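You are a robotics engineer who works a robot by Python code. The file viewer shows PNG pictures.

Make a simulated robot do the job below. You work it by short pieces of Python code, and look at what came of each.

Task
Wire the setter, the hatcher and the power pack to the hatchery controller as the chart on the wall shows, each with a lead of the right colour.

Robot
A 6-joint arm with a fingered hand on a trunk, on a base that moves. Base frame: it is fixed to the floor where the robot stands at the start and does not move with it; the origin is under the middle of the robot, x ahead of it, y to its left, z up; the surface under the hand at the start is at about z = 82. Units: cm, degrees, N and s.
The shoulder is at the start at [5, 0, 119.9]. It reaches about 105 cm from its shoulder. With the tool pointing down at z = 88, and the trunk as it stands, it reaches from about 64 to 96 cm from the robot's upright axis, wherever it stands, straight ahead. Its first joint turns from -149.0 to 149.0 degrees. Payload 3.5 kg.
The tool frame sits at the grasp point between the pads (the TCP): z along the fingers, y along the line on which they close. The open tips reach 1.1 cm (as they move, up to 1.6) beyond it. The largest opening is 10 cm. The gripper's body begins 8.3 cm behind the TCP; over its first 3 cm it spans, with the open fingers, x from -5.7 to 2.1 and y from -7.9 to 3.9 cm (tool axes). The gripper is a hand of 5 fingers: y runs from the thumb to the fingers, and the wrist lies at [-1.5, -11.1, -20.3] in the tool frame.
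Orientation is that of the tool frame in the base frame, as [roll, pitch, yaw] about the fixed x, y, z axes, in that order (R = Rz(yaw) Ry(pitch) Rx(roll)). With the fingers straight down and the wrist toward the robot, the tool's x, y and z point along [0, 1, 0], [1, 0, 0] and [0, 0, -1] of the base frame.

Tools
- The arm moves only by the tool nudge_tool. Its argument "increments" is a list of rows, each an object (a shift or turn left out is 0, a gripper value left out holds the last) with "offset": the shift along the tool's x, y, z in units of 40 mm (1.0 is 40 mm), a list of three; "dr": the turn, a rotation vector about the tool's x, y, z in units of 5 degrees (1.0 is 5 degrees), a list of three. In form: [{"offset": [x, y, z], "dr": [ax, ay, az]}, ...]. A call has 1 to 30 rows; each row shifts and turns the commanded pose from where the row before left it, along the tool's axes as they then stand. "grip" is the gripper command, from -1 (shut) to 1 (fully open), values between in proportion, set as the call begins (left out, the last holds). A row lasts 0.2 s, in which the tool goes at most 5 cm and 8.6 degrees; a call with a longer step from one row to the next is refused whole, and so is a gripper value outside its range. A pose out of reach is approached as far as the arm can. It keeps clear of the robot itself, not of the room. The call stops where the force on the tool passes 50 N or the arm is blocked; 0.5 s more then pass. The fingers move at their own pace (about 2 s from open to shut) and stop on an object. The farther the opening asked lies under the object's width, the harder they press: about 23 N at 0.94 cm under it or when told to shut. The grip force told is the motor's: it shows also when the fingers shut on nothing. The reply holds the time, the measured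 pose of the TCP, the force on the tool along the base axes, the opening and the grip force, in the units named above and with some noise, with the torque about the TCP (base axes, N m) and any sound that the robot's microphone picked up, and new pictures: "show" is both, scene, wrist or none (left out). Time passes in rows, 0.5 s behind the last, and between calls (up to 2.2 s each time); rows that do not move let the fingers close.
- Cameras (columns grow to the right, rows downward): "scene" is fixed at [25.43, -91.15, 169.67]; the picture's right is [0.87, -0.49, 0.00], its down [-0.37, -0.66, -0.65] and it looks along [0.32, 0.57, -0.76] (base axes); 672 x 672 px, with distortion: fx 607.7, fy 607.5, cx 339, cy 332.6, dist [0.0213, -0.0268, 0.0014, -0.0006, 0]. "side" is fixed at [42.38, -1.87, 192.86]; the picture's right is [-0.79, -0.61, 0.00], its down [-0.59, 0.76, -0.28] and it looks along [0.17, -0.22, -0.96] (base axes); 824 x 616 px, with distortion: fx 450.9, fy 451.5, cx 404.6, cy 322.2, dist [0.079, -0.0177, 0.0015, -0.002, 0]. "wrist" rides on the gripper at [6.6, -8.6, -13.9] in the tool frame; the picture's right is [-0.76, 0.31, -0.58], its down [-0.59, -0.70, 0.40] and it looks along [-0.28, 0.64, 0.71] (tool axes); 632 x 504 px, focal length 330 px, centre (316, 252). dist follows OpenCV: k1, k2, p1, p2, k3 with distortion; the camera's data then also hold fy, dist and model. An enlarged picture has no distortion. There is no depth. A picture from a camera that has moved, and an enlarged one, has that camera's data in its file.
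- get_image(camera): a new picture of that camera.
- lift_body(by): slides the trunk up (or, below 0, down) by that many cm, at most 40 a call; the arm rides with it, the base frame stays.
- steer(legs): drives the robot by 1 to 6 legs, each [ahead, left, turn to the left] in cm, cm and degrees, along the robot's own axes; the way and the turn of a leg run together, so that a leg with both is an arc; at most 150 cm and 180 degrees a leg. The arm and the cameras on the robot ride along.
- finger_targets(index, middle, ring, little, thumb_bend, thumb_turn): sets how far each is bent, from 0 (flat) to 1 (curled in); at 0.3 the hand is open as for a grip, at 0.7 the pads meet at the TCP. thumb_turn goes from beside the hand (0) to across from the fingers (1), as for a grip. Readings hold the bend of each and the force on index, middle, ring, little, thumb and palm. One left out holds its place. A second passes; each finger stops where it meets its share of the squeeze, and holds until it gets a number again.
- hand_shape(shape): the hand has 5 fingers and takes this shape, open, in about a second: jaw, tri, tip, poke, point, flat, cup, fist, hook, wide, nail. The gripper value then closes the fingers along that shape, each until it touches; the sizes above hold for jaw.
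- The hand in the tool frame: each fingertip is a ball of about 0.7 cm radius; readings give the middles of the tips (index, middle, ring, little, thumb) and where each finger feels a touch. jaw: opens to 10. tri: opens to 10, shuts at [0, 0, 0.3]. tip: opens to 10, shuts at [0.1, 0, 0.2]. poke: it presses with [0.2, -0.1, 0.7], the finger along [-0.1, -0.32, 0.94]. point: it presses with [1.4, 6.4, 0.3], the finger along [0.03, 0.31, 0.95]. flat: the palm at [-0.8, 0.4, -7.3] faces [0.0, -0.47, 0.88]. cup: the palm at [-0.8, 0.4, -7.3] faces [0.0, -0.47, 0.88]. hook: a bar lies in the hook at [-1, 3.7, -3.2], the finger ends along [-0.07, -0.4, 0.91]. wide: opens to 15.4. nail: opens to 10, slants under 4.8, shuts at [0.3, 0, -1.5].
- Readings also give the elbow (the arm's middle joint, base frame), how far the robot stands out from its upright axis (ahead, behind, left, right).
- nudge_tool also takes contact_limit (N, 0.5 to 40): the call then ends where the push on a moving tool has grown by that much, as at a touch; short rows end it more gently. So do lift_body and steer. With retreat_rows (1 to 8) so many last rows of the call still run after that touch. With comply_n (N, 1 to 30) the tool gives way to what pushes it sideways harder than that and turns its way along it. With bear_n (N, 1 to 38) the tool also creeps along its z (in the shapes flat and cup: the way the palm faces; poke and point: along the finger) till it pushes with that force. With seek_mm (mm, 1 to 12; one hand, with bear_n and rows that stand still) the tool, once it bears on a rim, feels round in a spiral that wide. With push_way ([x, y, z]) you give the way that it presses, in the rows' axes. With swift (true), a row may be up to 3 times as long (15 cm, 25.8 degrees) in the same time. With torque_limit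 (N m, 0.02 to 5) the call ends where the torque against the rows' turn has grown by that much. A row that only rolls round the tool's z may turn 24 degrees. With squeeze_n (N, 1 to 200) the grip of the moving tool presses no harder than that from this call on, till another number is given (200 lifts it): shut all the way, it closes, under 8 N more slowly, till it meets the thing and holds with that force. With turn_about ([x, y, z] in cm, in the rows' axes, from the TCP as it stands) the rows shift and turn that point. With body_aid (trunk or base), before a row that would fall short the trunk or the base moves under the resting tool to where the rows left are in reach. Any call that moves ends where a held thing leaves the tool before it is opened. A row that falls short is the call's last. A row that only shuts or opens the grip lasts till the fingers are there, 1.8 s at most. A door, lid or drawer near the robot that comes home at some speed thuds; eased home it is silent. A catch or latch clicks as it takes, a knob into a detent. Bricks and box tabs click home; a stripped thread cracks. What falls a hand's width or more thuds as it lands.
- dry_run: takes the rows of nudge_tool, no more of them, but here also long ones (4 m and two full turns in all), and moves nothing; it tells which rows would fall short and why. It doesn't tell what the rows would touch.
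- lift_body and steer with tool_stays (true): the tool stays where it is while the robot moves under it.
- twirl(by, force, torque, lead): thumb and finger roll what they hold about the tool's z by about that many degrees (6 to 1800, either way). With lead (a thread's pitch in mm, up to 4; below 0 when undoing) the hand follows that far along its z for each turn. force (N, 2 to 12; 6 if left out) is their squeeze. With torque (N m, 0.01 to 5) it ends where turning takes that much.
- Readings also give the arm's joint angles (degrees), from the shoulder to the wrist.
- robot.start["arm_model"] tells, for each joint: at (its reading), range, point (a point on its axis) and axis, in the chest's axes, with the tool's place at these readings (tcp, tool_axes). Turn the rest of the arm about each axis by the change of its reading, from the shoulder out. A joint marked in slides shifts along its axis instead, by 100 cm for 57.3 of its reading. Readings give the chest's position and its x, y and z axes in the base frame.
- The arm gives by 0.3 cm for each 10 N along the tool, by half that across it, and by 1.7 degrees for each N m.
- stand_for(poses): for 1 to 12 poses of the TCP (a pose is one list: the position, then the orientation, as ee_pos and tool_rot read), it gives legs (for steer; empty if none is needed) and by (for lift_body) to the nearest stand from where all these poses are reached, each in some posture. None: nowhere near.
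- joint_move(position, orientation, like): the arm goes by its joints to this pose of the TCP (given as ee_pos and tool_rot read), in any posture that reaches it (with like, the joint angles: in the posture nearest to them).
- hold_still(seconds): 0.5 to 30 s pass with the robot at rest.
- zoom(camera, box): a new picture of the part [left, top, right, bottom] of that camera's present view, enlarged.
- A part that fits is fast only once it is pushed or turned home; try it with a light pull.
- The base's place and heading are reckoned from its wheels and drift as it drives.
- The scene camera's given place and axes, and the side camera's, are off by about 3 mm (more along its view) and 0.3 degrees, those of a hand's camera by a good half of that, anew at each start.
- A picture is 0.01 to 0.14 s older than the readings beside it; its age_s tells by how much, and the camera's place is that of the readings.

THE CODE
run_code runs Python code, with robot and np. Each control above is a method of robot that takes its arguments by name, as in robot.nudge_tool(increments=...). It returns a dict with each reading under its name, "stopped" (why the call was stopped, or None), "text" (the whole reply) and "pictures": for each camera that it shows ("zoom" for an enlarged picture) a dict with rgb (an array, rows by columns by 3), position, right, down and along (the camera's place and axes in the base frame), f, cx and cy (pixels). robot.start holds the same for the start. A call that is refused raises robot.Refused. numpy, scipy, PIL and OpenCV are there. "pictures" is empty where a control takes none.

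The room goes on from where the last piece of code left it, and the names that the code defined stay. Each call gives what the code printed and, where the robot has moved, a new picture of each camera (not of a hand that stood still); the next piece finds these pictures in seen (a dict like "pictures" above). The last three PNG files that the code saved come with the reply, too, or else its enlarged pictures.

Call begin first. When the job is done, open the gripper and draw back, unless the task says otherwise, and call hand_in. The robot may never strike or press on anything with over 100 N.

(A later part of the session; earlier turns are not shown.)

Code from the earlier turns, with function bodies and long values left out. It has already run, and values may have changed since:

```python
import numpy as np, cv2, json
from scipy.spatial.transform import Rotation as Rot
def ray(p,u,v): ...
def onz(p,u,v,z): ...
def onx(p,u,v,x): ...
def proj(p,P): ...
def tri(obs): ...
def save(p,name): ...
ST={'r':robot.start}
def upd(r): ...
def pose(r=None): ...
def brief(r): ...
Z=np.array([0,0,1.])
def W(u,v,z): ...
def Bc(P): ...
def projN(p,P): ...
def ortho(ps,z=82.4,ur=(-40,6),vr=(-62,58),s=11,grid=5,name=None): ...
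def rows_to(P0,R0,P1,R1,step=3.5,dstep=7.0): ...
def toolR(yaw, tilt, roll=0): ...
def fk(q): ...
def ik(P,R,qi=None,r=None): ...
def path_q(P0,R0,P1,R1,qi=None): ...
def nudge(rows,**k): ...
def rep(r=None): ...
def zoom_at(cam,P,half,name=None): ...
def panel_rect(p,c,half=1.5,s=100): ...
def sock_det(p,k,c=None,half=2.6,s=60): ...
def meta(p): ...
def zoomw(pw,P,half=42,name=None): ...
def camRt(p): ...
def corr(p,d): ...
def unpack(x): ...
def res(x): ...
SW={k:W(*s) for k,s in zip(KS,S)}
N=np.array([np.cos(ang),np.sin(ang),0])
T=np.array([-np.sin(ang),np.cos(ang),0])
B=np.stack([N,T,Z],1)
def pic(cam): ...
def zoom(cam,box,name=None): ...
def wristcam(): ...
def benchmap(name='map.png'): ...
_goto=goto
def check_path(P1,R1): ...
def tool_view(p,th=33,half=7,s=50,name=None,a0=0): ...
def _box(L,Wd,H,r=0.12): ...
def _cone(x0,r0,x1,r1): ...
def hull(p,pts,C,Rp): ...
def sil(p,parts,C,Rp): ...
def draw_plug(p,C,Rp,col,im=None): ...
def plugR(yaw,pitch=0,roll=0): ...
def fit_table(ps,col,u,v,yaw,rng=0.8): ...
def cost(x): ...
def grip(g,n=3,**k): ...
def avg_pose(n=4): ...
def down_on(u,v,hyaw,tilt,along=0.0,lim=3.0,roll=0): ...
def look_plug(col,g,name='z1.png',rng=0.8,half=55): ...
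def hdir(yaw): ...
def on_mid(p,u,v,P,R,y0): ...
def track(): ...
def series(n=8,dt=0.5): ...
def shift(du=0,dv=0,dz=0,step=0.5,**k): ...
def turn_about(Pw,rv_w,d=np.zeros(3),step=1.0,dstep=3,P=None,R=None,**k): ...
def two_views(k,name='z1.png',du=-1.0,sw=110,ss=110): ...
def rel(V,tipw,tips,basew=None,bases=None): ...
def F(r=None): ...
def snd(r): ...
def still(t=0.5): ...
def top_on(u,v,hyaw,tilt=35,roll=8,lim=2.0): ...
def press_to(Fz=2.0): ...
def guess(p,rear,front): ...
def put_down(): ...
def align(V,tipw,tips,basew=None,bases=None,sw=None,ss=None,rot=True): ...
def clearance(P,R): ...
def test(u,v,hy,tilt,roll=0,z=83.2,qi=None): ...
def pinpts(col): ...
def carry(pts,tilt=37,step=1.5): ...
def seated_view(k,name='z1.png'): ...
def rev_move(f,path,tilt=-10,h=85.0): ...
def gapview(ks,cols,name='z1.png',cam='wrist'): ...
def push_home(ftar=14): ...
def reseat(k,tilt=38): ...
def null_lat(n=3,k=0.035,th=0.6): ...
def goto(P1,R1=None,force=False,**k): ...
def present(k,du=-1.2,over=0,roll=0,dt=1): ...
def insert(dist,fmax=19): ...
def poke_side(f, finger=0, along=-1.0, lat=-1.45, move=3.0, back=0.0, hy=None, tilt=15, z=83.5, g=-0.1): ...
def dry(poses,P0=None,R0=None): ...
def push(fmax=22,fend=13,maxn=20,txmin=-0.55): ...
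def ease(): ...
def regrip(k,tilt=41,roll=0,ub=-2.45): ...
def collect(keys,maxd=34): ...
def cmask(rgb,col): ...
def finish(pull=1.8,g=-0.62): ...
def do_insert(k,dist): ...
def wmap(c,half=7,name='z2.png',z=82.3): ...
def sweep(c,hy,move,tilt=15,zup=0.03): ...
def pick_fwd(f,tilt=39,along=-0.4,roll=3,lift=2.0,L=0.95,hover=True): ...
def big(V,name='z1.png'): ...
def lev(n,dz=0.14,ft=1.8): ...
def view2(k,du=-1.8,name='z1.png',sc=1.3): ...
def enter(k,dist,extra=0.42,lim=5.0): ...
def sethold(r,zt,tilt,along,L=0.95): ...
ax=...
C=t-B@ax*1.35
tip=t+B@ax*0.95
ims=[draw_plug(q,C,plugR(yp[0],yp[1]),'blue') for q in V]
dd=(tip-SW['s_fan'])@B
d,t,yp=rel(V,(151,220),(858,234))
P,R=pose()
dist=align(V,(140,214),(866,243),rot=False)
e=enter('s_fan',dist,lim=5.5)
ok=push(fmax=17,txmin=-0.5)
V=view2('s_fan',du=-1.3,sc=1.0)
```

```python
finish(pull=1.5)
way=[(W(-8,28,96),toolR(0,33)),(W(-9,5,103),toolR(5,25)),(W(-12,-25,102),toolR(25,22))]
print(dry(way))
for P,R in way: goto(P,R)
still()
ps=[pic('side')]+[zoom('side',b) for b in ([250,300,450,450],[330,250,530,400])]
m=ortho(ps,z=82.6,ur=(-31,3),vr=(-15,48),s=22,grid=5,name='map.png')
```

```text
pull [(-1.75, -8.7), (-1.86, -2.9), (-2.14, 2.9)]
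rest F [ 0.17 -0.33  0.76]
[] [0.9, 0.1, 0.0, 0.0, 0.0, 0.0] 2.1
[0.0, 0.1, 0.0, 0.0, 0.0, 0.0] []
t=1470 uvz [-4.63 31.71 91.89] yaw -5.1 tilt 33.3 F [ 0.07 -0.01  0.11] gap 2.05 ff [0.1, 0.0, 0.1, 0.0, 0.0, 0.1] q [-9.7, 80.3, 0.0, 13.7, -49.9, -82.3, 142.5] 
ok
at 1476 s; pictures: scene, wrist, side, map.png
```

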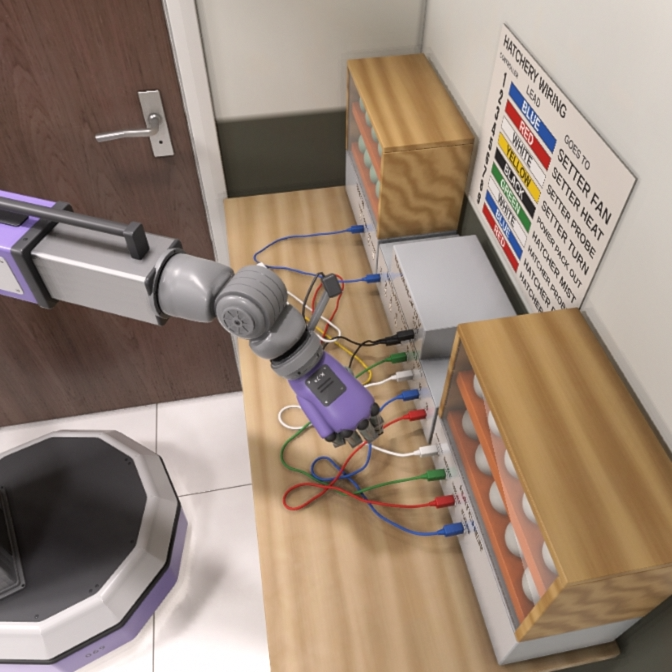

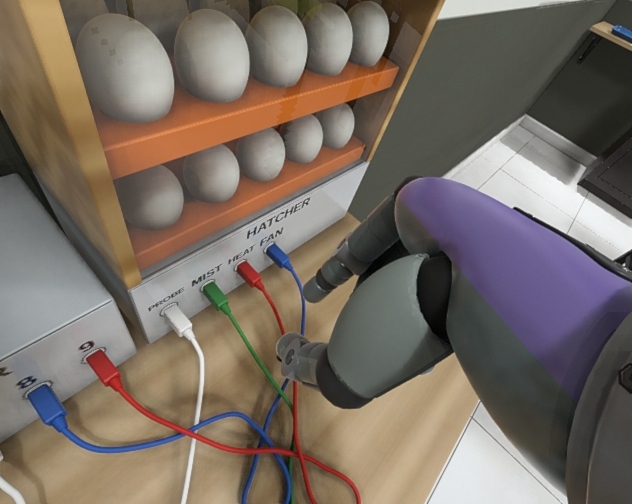

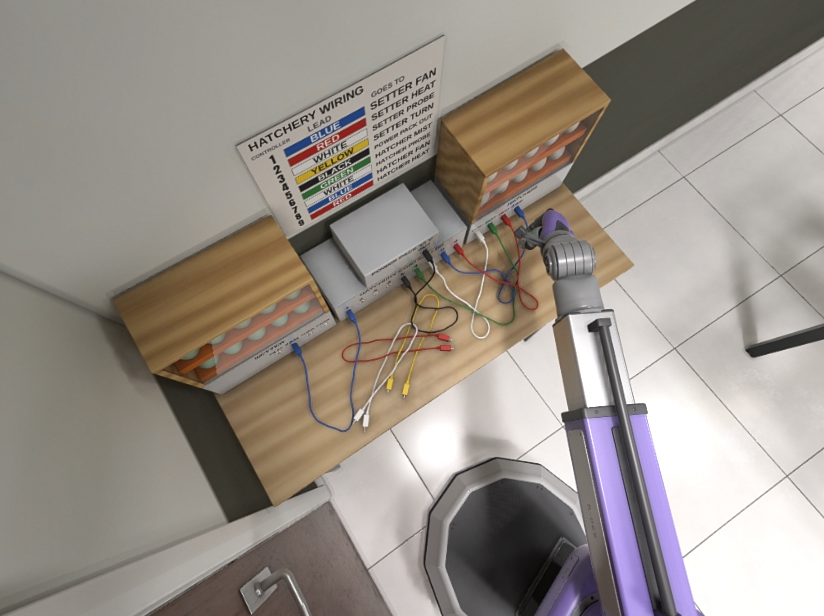

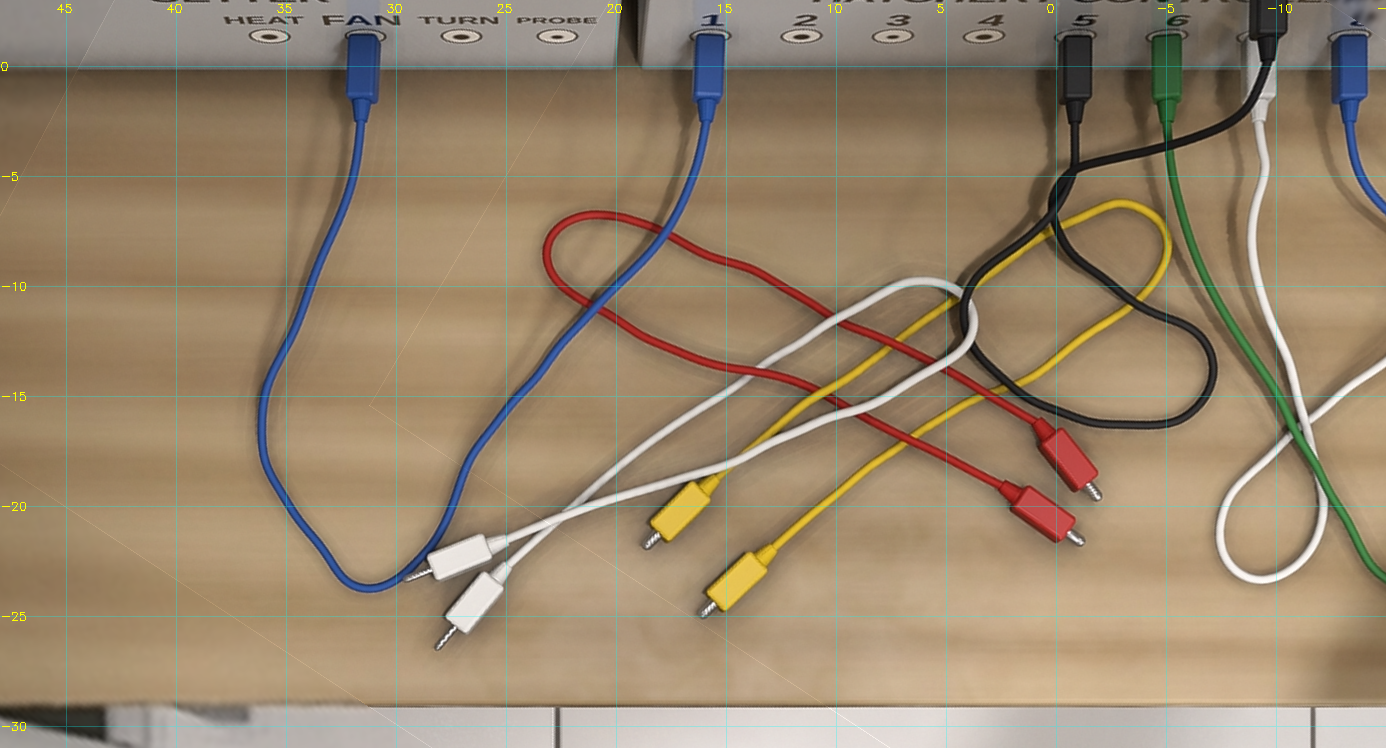

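```python
def eul(R): return [float(x) for x in Rot.from_matrix(R).as_euler('xyz',degrees=True)]
def reach(u,v,hy,tilt,roll=3,z=83.2):
    P=W(u,v,z);R=toolR(hy,tilt,roll)
    r=robot.stand_for(poses=[[float(x) for x in P]+eul(R)])
    return r.get('legs'),r.get('by')
mid=[(W(-12,-5,103),toolR(30,20)),(W(-16,10,98),toolR(70,15))]
print(dry(mid))
for nm,(u,v,y) in dict(wa=(-22.3,27.2,110),wb=(-24.3,26.5,140),ya=(-20.3,17.2,137),yb=(-23.3,14.5,133)).items():
    for tilt in (20,30,38):
        print(nm,tilt,dry(mid+[(W(u,v,92),toolR(y,tilt,3)),(W(u,v,83.2),toolR(y,tilt,3))]),reach(u,v,y,tilt))
        test(u,v,y,tilt,3,qi=np.array([10,75,0,8,-30,-40,30.]))
```

```text
ok
wa 20 ok ([], 0.0)
(-22.3, 27.2, 110, 20, 3) ('litMCP', 17.0) [ 12.64  70.47  -0.     2.7   34.9  -44.58 -26.47]
wa 30 ok ([], 0.0)
(-22.3, 27.2, 110, 30, 3) ('litMCP', 16.8) [ 16.08  69.01   0.     3.45  46.44 -49.48 -31.63]
wa 38 ok ([], 0.0)
(-22.3, 27.2, 110, 38, 3) ('litMCP', 16.7) [ 18.5   67.55   0.     4.16  54.41 -53.76 -34.33]
wb 20 ok ([], 0.0)
(-24.3, 26.5, 140, 20, 3) ('litMCP', 16.5) [ 15.8   71.94  -0.     5.06  41.09 -65.51 -55.5 ]
wb 30 ok ([], 0.0)
(-24.3, 26.5, 140, 30, 3) ('litMCP', 15.9) [ 18.01  71.03   0.     6.6   46.16 -72.8  -53.54]
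wb 38 ok ([], 0.0)
(-24.3, 26.5, 140, 38, 3) ('litMCP', 15.6) [ 19.51  69.98  -0.     7.83  50.12 -78.23 -51.5 ]
ya 20 ok ([], 0.0)
(-20.3, 17.2, 137, 20, 3) ('litMCP', 12.7) [ 25.21  73.    -0.     7.05  40.75 -70.32 -59.73]
ya 30 ok ([], 0.0)
(-20.3, 17.2, 137, 30, 3) ('litMCP', 12.1) [ 27.03  72.16  -0.     8.69  45.1  -77.68 -56.83]
ya 38 ok ([], 0.0)
(-20.3, 17.2, 137, 38, 3) ('litMCP', 11.8) [ 28.27  71.18   0.     9.99  48.64 -83.13 -54.17]
yb 20 ok ([], 0.0)
(-23.3, 14.5, 133, 20, 3) ('litMCP', 16.0) [ 28.43  71.97   0.     5.13  41.03 -69.05 -59.85]
yb 30 ok ([], 0.0)
(-23.3, 14.5, 133, 30, 3) ('litMCP', 15.4) [ 30.4   71.12  -0.     6.78  45.37 -76.52 -57.15]
yb 38 ok ([], 0.0)
(-23.3, 14.5, 133, 38, 3) ('litMCP', 15.2) [ 31.73  70.12   0.     8.08  48.87 -82.06 -54.63]
at 1476 s; pictures: scene, wrist, side
```

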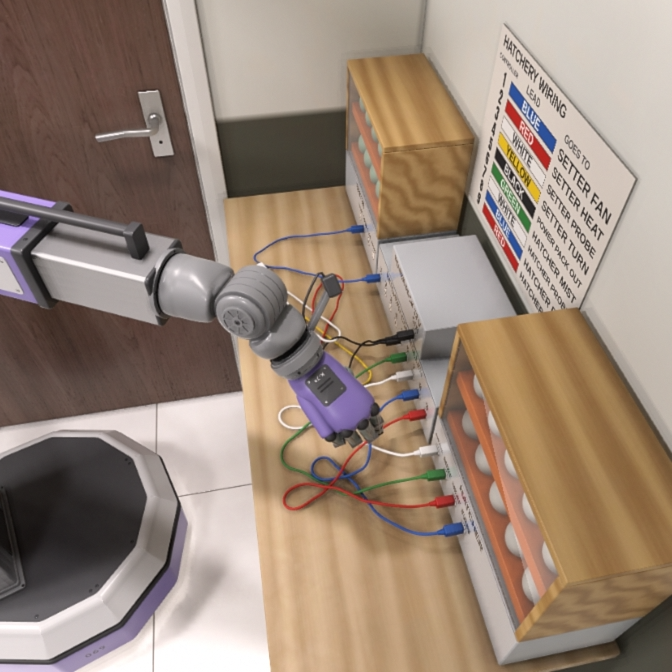

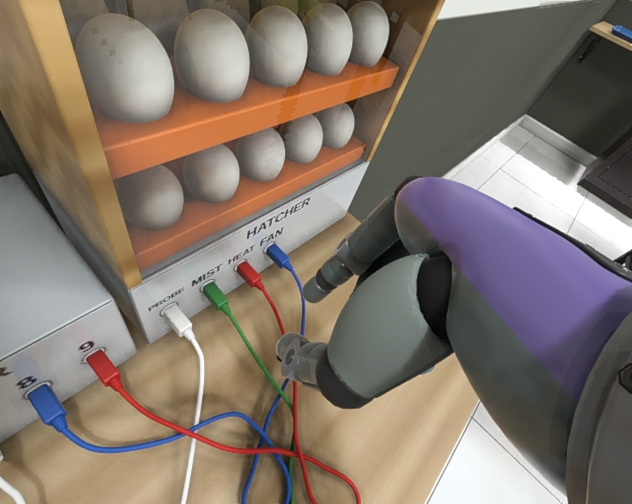

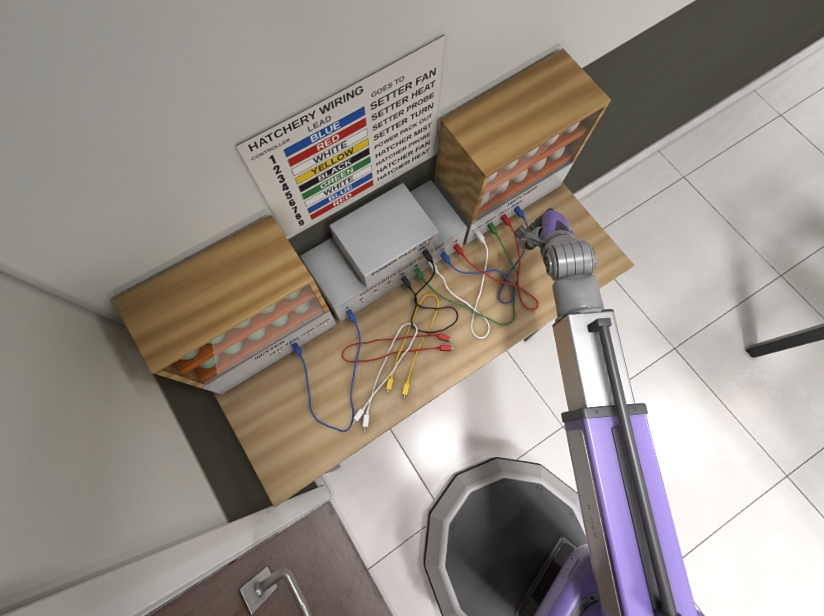

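```python
way=mid+[(W(-20,21,90),toolR(115,25))]
print(dry(way))
for P,R in way: goto(P,R)
still();rep()
fwa,_,i1=look_plug('white',(-22.4,27.3,110),name=None)
fwb,_,i2=look_plug('white',(-24.4,26.6,140),name=None)
save(np.hstack([i1,i2]),'z1.png')
wmap((-22,25),half=8)
```

```text
ok
t=1483 uvz [-19.98  21.01  89.93] yaw 115.3 tilt 24.9 F [-0.34  0.4  -0.06] gap 2.05 ff [0.0, 0.0, 0.0, 0.1, 0.0, 0.1] q [22.4, 77.1, 0.0, 3.5, 43.2, -58.9, -37.6] 
plug white [-22.51  27.35 112.37] fill 1.00
plug white [-24.57  26.69 139.92] fill 1.00
at 1483 s; pictures: scene, wrist, side, z1.png, z2.png
```

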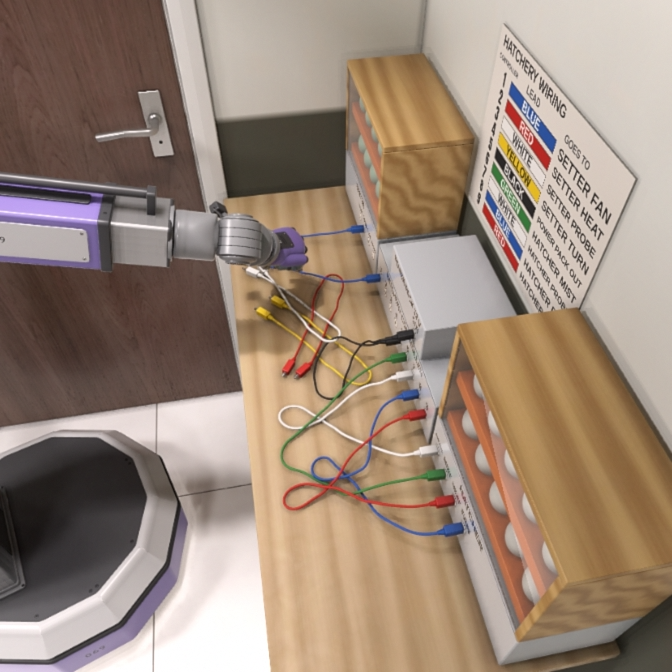

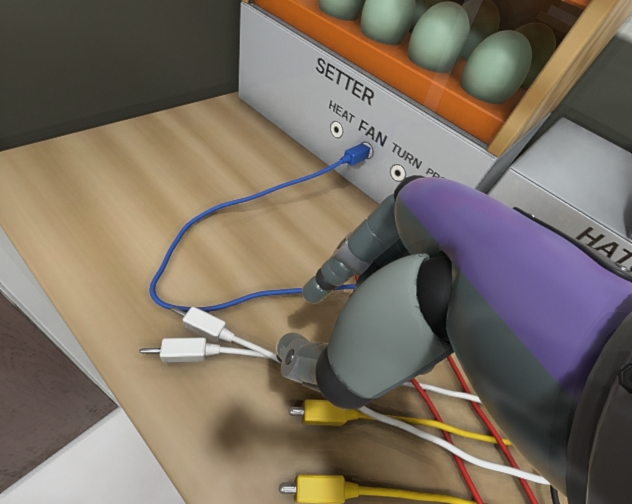

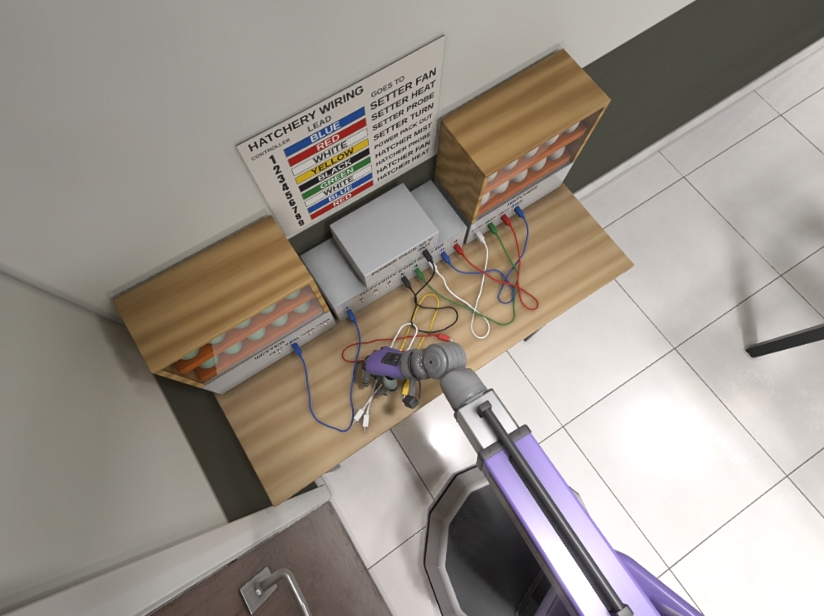

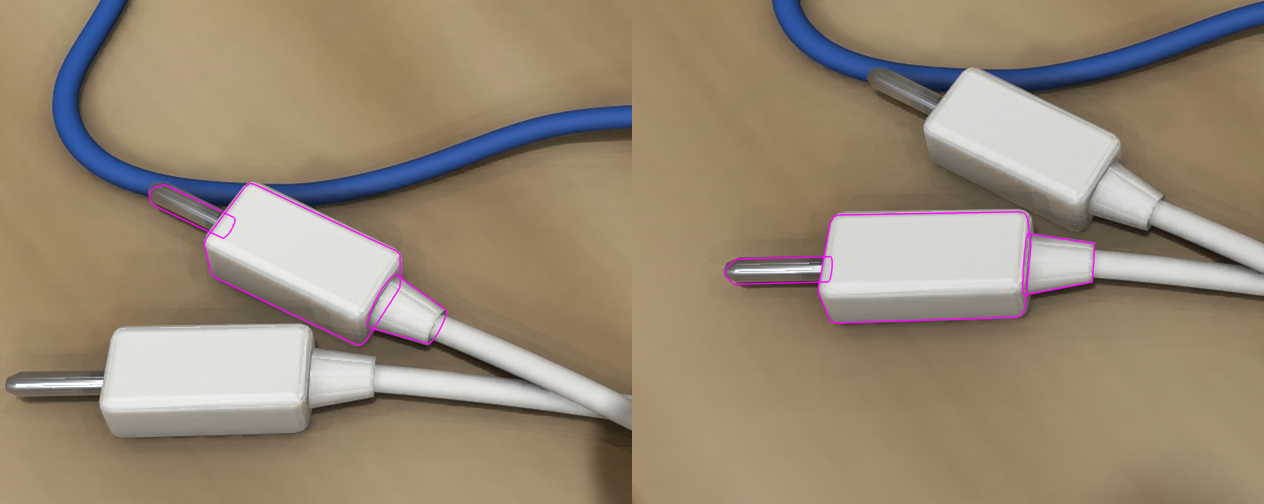

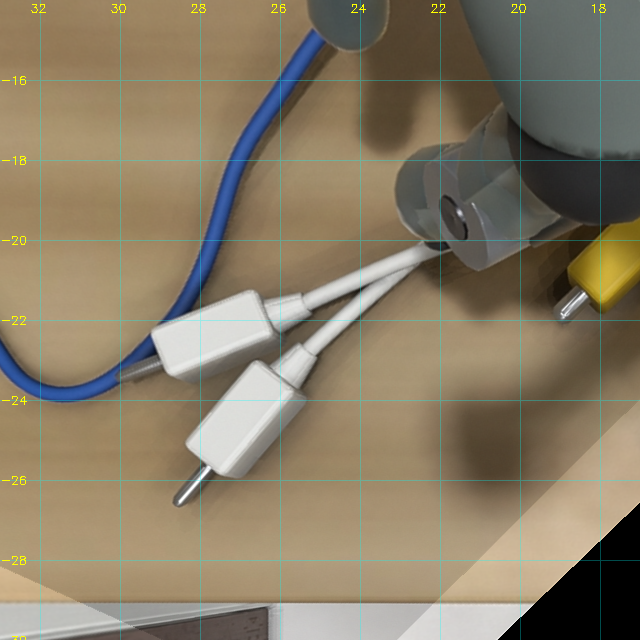

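```python
def poke(c,moves,hy,tilt=15,roll=18,g=-0.3,zup=0.06,lim=4,top=87.0):
    r=grip(g,n=4);tp=np.array(r['fingertips'][0]);R=toolR(hy,tilt,roll);off=R@tp
    P=W(c[0],c[1],0)-off
    cl=clearance(P+Z*82.8,R);print(cl);assert cl[1]>0.2
    goto(P+Z*top,R,fix=1);goto(P+Z*84.3,R,step=0.7,fix=2);_goto(P+Z*82.5,R,step=0.13,contact_limit=2.2);still()
    Pn,Rn=pose();print('tip',Bc(Pn+Rn@np.array(ST['r']['fingertips'][0])),F(),ST['r'].get('touch'))
    if F()[2]>0.8: shift(dz=zup,step=0.1)
    for m in moves:
        shift(du=m[0],dv=m[1],step=0.3,contact_limit=lim);print(F())
    m=np.array(m)/np.linalg.norm(m);shift(du=-0.3*m[0],dv=-0.3*m[1],dz=0.5,step=0.4);shift(dz=4.0,step=1)
poke((-24.45,28.7),[(-0.8,-1.6),(-0.5,-2.4)],hy=125)
goto(W(-20,21,90),toolR(115,25));still()
wmap((-22,25),half=8)
```

```text
('litMCP', 18.5)
STOP stopped in row 14: the force on the tool changed by as much as was asked; the commanded pose now lies on the row's line, as far along as the tool got
tip [-24.28  28.57  82.91] [-0.11 -0.47  0.34] [[-0.62, 2.91, 0.96], None, None, None, None]
[-0.38  0.19  1.  ]
[0.91 0.73 0.4 ]
at 1505 s; pictures: scene, wrist, side, z2.png
```

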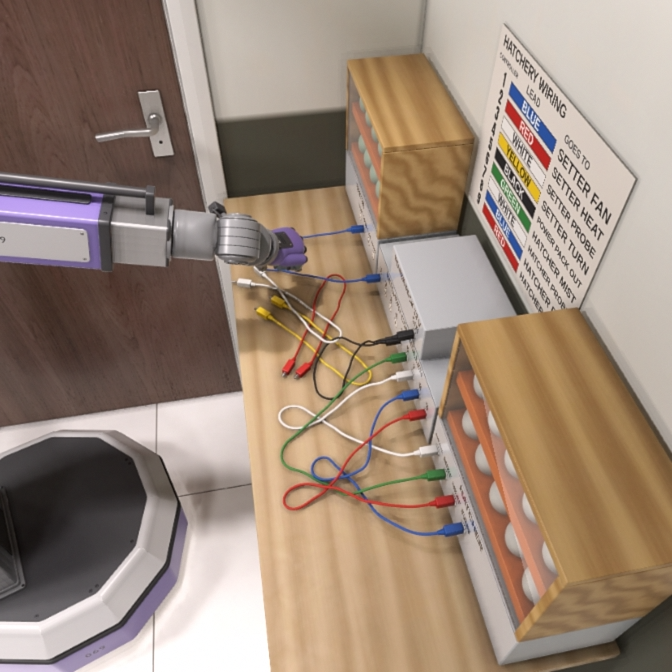

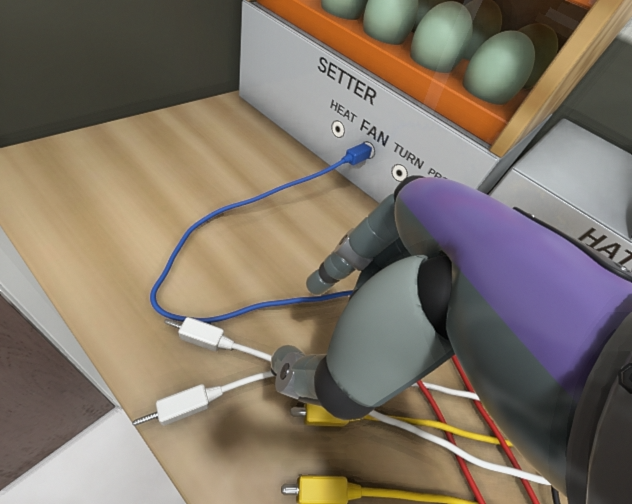

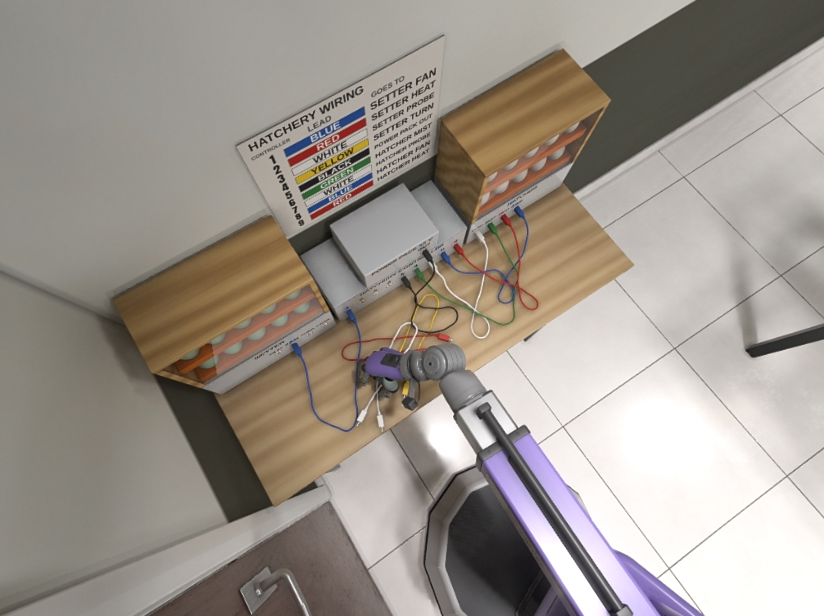

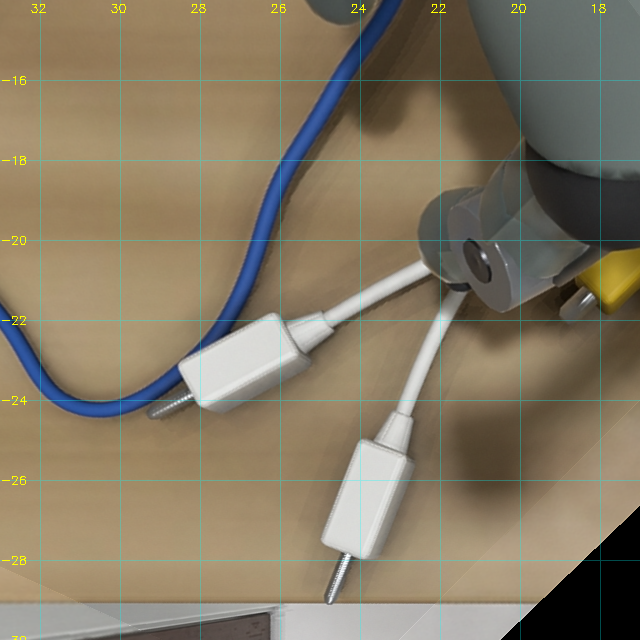

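```python
fwa,_,i1=look_plug('white',(-23.1,26.8,118),name='z2.png')
grip(-0.57,n=3)
hy=fwa[2];print(hy)
goto(W(fwa[0],fwa[1],87)-hdir(hy)*2.8,toolR(hy,38,3))
down_on(fwa[0],fwa[1],hy,38,along=-2.5,roll=3)
still();print(F())
if F()[2]>0.8: shift(dz=0.05,step=0.1)
d=(hdir(hy)*2.05)@B;shift(du=d[0],dv=d[1],step=0.3,contact_limit=3);still();rep()
save(zoomw(wristcam(),pose()[0],60)['rgb'],'z1.png')
```

```text
plug white [-23.17  26.71 118.56] fill 1.00
118.55932521585828
STOP stopped in row 9: the force on the tool changed by as much as was asked; the commanded pose now lies on the row's line, as far along as the tool got
t=1514 uvz [-21.82  24.24  83.13] yaw 118.4 tilt 38.0 F [ 0.13 -0.38  0.1 ] gap 1.93 ff [0.0, 0.0, 0.0, 0.1, 0.0, 0.0] q [22.1, 68.8, 0.0, 5.8, 53.5, -63.5, -41.1] stopped in row 9: the force on the tool changed by as much as was asked; the commanded pose now lies on the row's line, as far along as the tool got
err [ 0.03 -0.09] touch None
[ 0.11 -0.21  0.04]
t=1516 uvz [-21.91  24.66  83.21] yaw 118.4 tilt 38.0 F [ 1.09 -0.25  1.  ] gap 2.05 ff [0.0, 0.1, 0.0, 0.0, 0.4, 0.0] q [21.7, 68.7, 0.0, 5.7, 53.6, -63.1, -41.0]
at 1516 s; pictures: scene, wrist, side, z2.png, z1.png
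```

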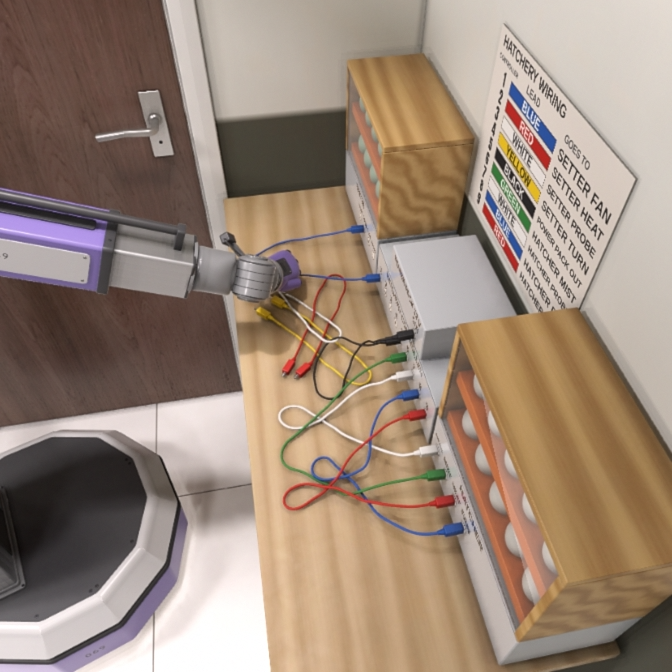

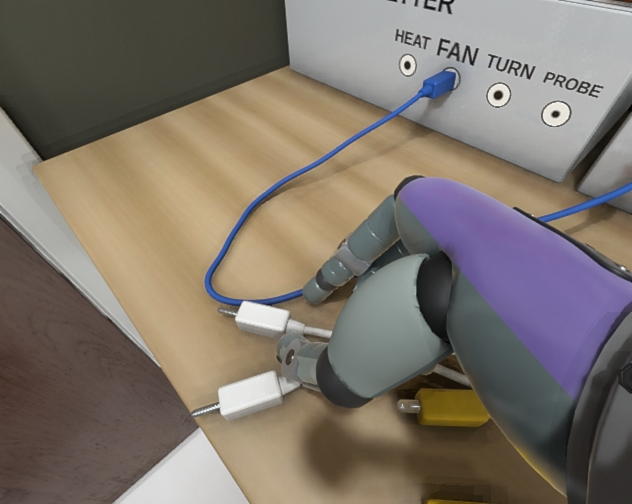

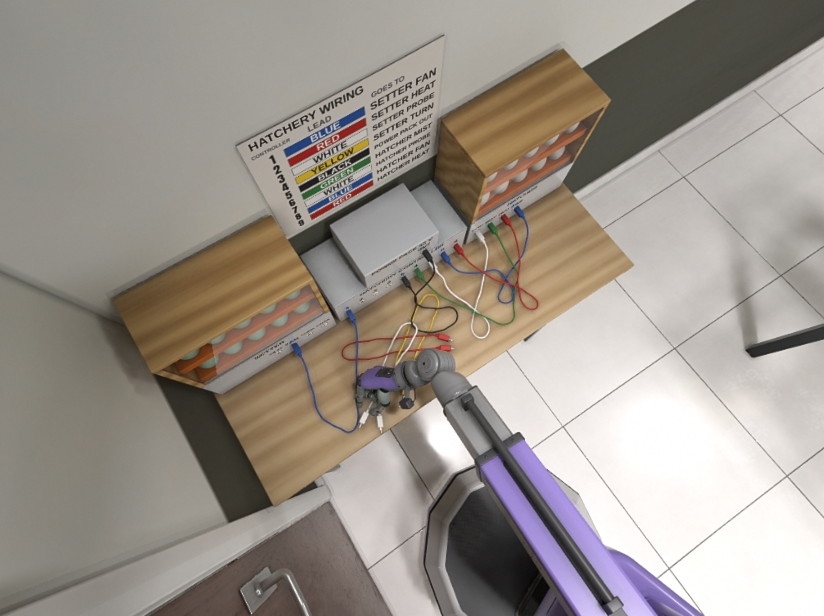

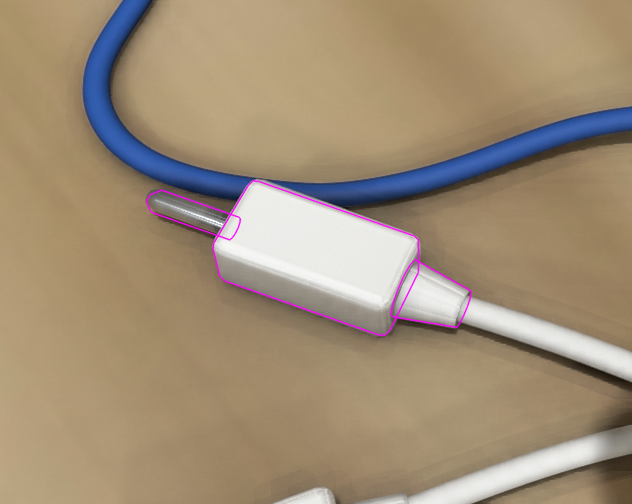

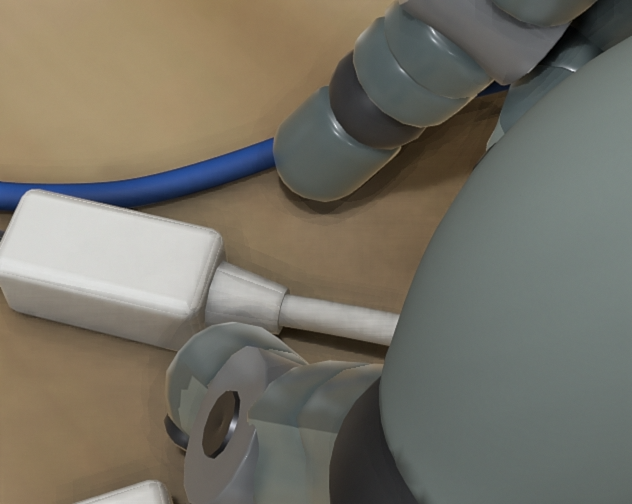

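```python
shift(dz=0.08,step=0.1);still()
fwa,_,i1=look_plug('white',(-23.6,26.3,125),name='z2.png');rep()
hy=fwa[2];R=toolR(hy,38,3);off=R@np.array([0.05,0,0.3]);off[2]=0
P0,R0=avg_pose(2)
P1=W(fwa[0],fwa[1],P0[2])+hdir(hy)*(-2.3)-off
P2=W(fwa[0],fwa[1],P0[2])+hdir(hy)*(-0.45)-off
print(Bc(P0),Bc(P1),Bc(P2))
nudge(rows_to(P0,R0,P1,R,step=0.25,dstep=2),contact_limit=4);still();rep()
P0,R0=avg_pose(2);nudge(rows_to(P0,R0,P2,R,step=0.25,dstep=2),contact_limit=4);still();rep()
save(zoomw(wristcam(),pose()[0],60)['rgb'],'z1.png')
```

```text
plug white [-23.74  26.55 122.17] fill 1.00
t=1517 uvz [-21.92  24.71  83.27] yaw 118.4 tilt 38.0 F [0.01 0.11 0.04] gap 2.04 ff [0.0, 0.0, 0.1, 0.1, 0.0, 0.1] q [21.8, 68.7, 0.0, 5.6, 53.6, -63.2, -40.9] 
[-21.92  24.71  83.27] [-22.39  24.42  83.27] [-23.37  25.99  83.27]
t=1520 uvz [-22.47  24.41  83.28] yaw 122.3 tilt 37.9 F [-0.05  0.05  0.61] gap 2.04 ff [0.0, 0.0, 0.1, 0.0, 0.0, 0.1] q [22.2, 69.0, 0.0, 6.0, 52.9, -66.5, -43.2] 
t=1523 uvz [-23.23  25.93  83.33] yaw 122.1 tilt 38.1 F [ 1.11 -1.08  1.23] gap 2.03 ff [0.0, 0.1, 0.0, 0.1, 0.0, 0.0] q [20.6, 68.8, 0.0, 5.6, 53.1, -65.3, -42.0]
at 1523 s; pictures: scene, wrist, side, z2.png, z1.png
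```

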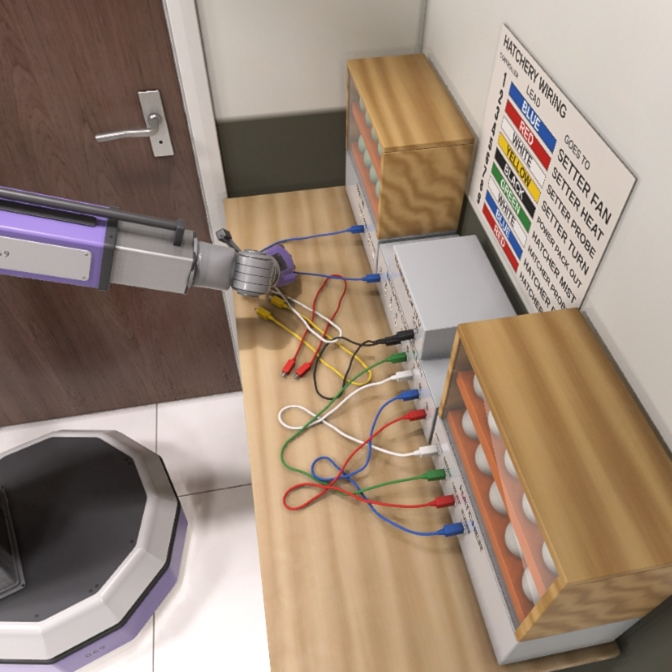

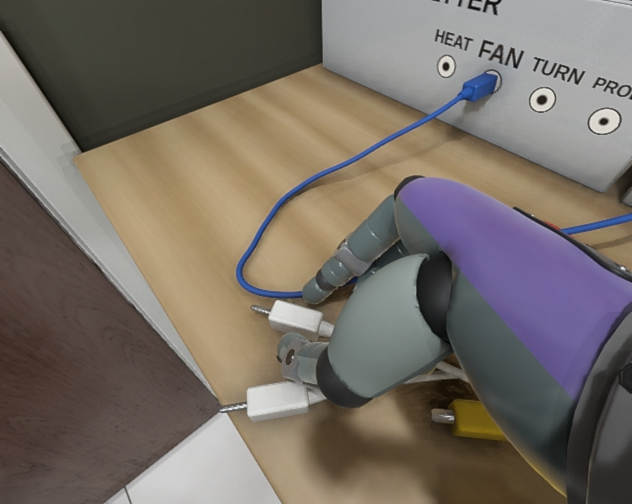

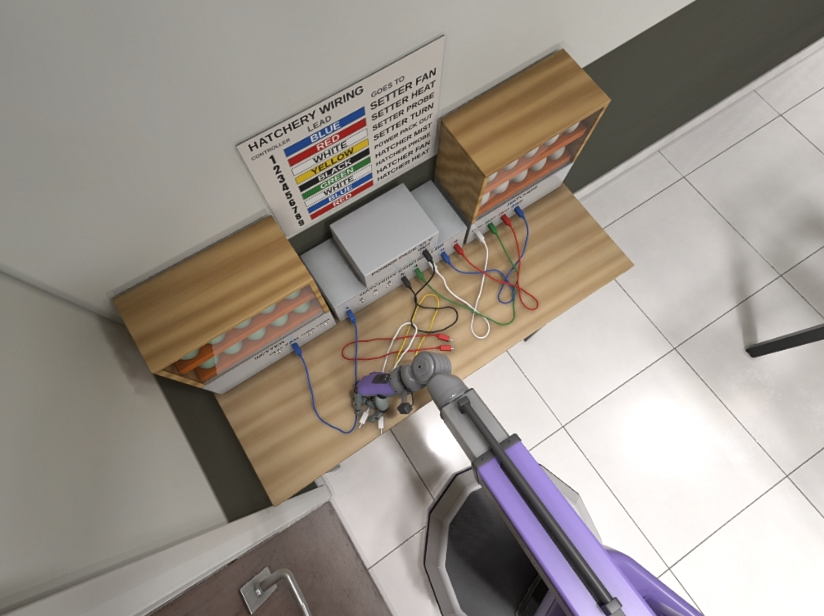

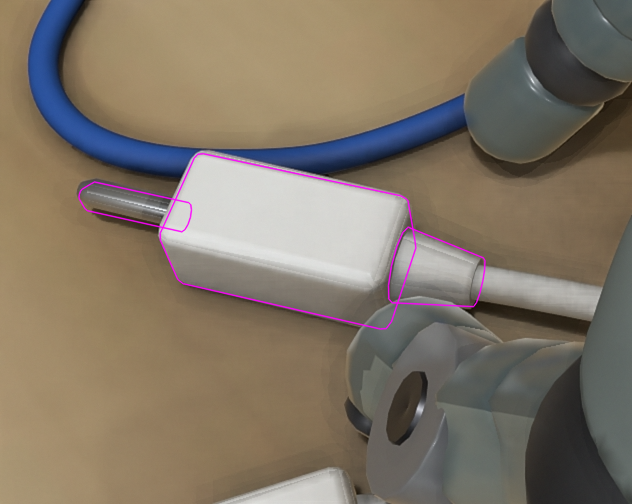

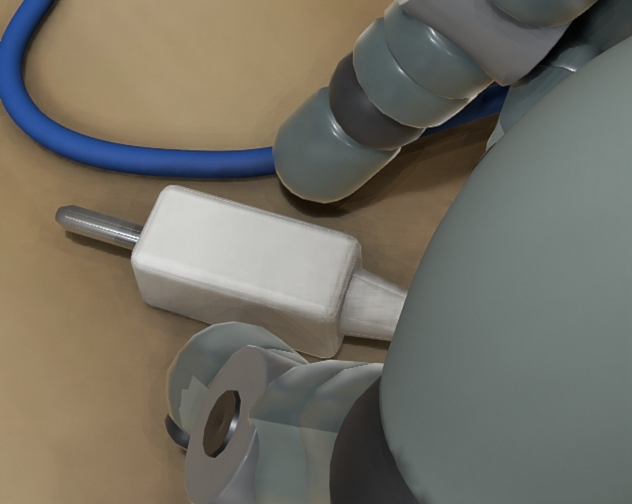

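```python
fwa,_,i1=look_plug('white',tuple(fwa),name='z2.png',rng=0.5)
P0,R0=avg_pose(2);c=P0+R0@np.array([0.05,0,0.3]);dd=c-W(fwa[0],fwa[1],82.6);al=dd@hdir(fwa[2]);print('along',al,'lat',dd@hdir(fwa[2]+90),F())
d=(hdir(fwa[2])*(-0.45-al)-hdir(fwa[2]+90)*(dd@hdir(fwa[2]+90)))@B
shift(du=d[0],dv=d[1],step=0.15);still();rep()
for i in range(4):
    f0=F()[2];shift(dz=-0.07,step=0.07);r=still();print(Bc(pose()[0]),F(),r['finger forces'])
    if F()[2]>2.2 : break
save(zoomw(wristcam(),pose()[0],60)['rgb'],'z1.png')
```

```text
plug white [-23.86  26.62 122.65] fill 1.00
along -0.6886273472549812 lat -0.13343856347408112 [ 1.11 -1.67  1.66]
t=1526 uvz [-23.48  26.13  83.27] yaw 122.3 tilt 38.1 F [ 0.03 -0.28  0.06] gap 2.05 ff [0.0, 0.0, 0.0, 0.0, 0.0, 0.1] q [20.4, 68.7, 0.0, 5.4, 53.1, -65.3, -42.0] 
[-23.58  26.15  83.28] [ 0.63 -0.05  0.81] [0.0, 0.0, 0.0, 0.0, 0.1, 0.1]
[-23.64  26.1   83.27] [-0.1  -0.85  1.42] [0.0, 0.0, 0.0, 0.0, 0.1, 0.1]
[-23.66  26.08  83.25] [-0.96  1.15  4.01] [0.1, 0.0, 0.0, 0.0, 0.0, 0.0]
at 1529 s; pictures: scene, wrist, side, z2.png, z1.png
```

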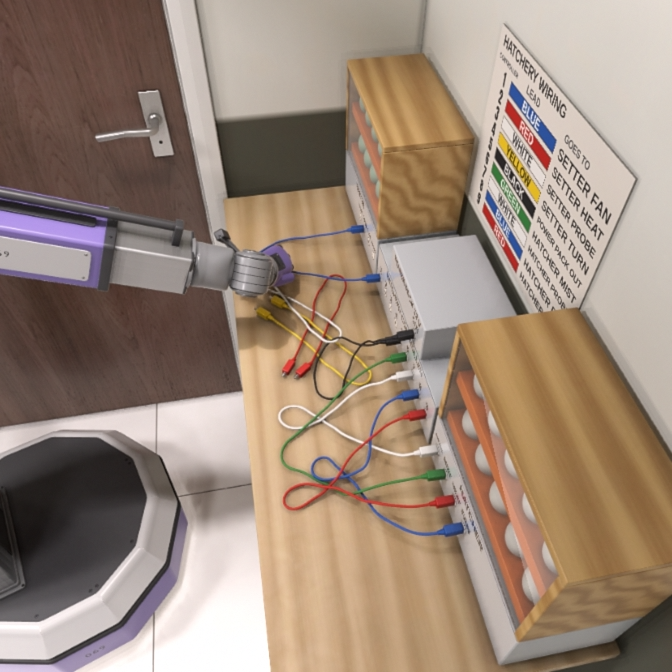

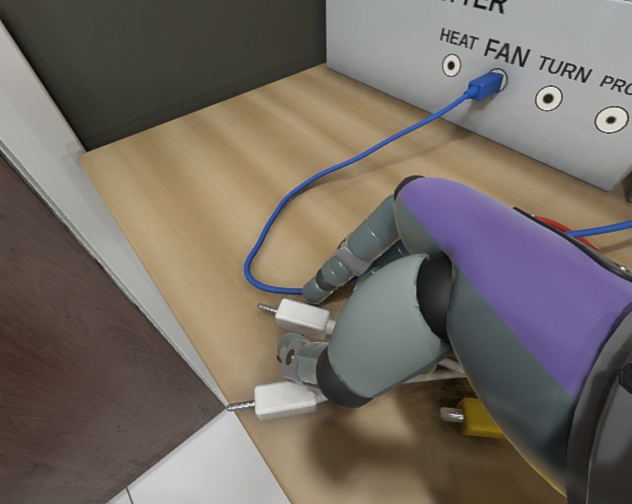

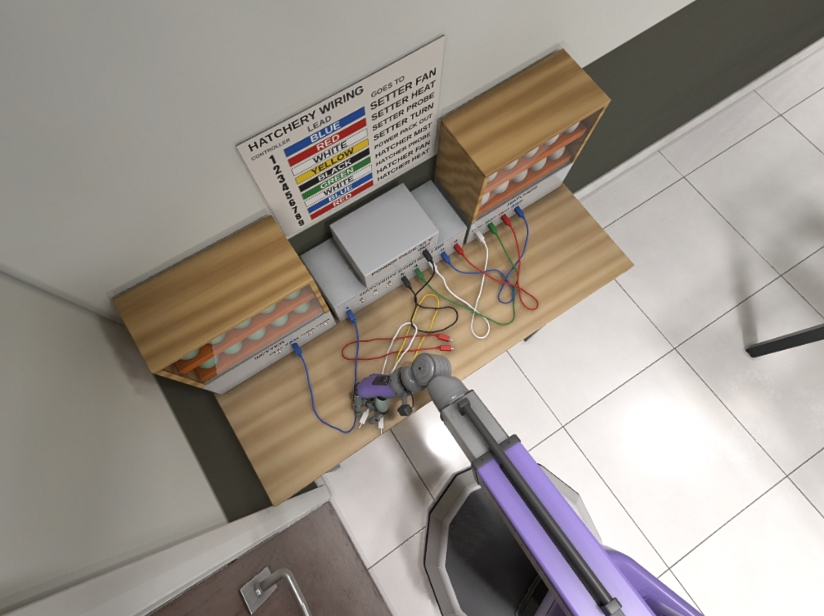

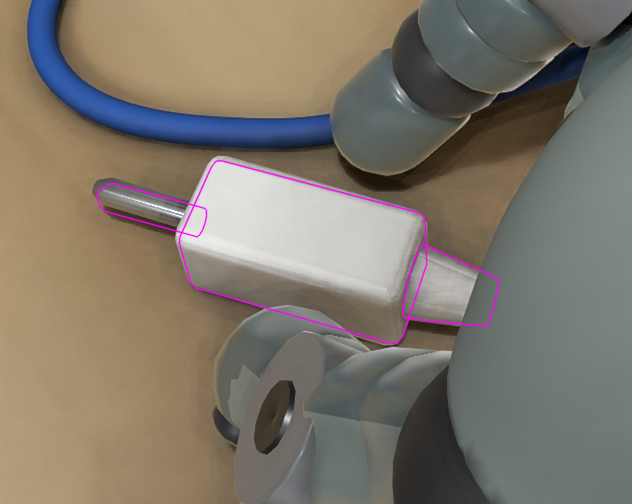

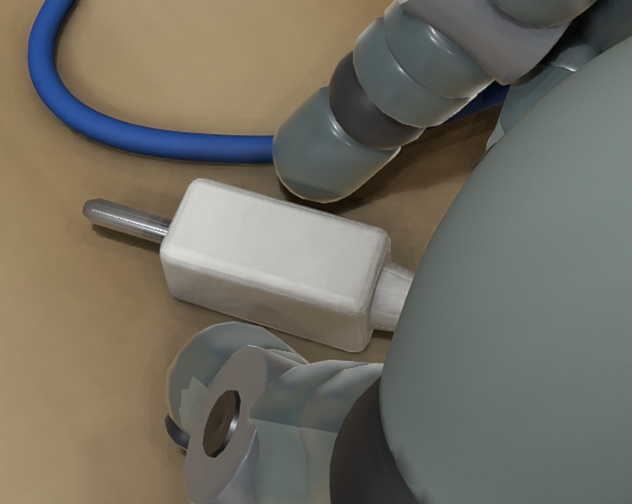

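```python
shift(dz=0.1,step=0.1)
P0,R0=avg_pose(2);c=P0+R0@np.array([0.05,0,0.3])
turn_about(c,hdir(122.3+90)*3.0,step=0.2,dstep=1.5);still();rep()
for i in range(5):
    shift(dz=-0.07,step=0.07);r=still();print(Bc(pose()[0]),F(),r['finger forces'])
    if F()[2]>1.0 : break
zt=Bc(avg_pose(2)[0])[2]
r=grip(-1,n=7,squeeze_n=15);rep();print(r['fingertips'][0],r['fingertips'][4],r['touch'])
sethold(r,zt,35,-0.4,L=1.35)
shift(dz=2.0,step=0.6);rep()
save(zoomw(wristcam(),pose()[0],60)['rgb'],'z1.png')
```

```text
t=1531 uvz [-23.65  26.12  83.39] yaw 122.2 tilt 35.0 F [-0.84  0.07  1.44] gap 2.14 ff [0.1, 0.1, 0.0, 0.0, 0.0, 0.1] q [19.6, 69.1, 0.0, 5.0, 51.1, -63.1, -42.1] 
[-23.67  26.12  83.39] [ 0.34 -0.81  2.3 ] [0.0, 0.1, 0.0, 0.0, 0.0, 0.1]
t=1536 uvz [-23.64  25.99  83.14] yaw 122.1 tilt 35.0 F [0.02 0.09 0.59] gap 1.75 ff [5.4, 0.0, 0.1, 0.0, 5.5, 0.1] q [19.6, 69.0, 0.0, 5.0, 51.1, -63.0, -42.2] 
[0.13, 1.47, 0.37] [-0.03, -0.92, 0.18] [[0.06, 1.01, 0.31], None, None, None, [0.03, -0.25, 0.23]]
t=1537 uvz [-23.46  26.08  85.24] yaw 122.0 tilt 35.0 F [-0.13 -0.25  0.1 ] gap 1.75 ff [5.5, 0.0, 0.0, 0.0, 5.4, 0.1] q [19.6, 70.9, 0.0, 4.7, 50.3, -64.2, -40.6]
at 1537 s; pictures: scene, wrist, side, z1.png
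```

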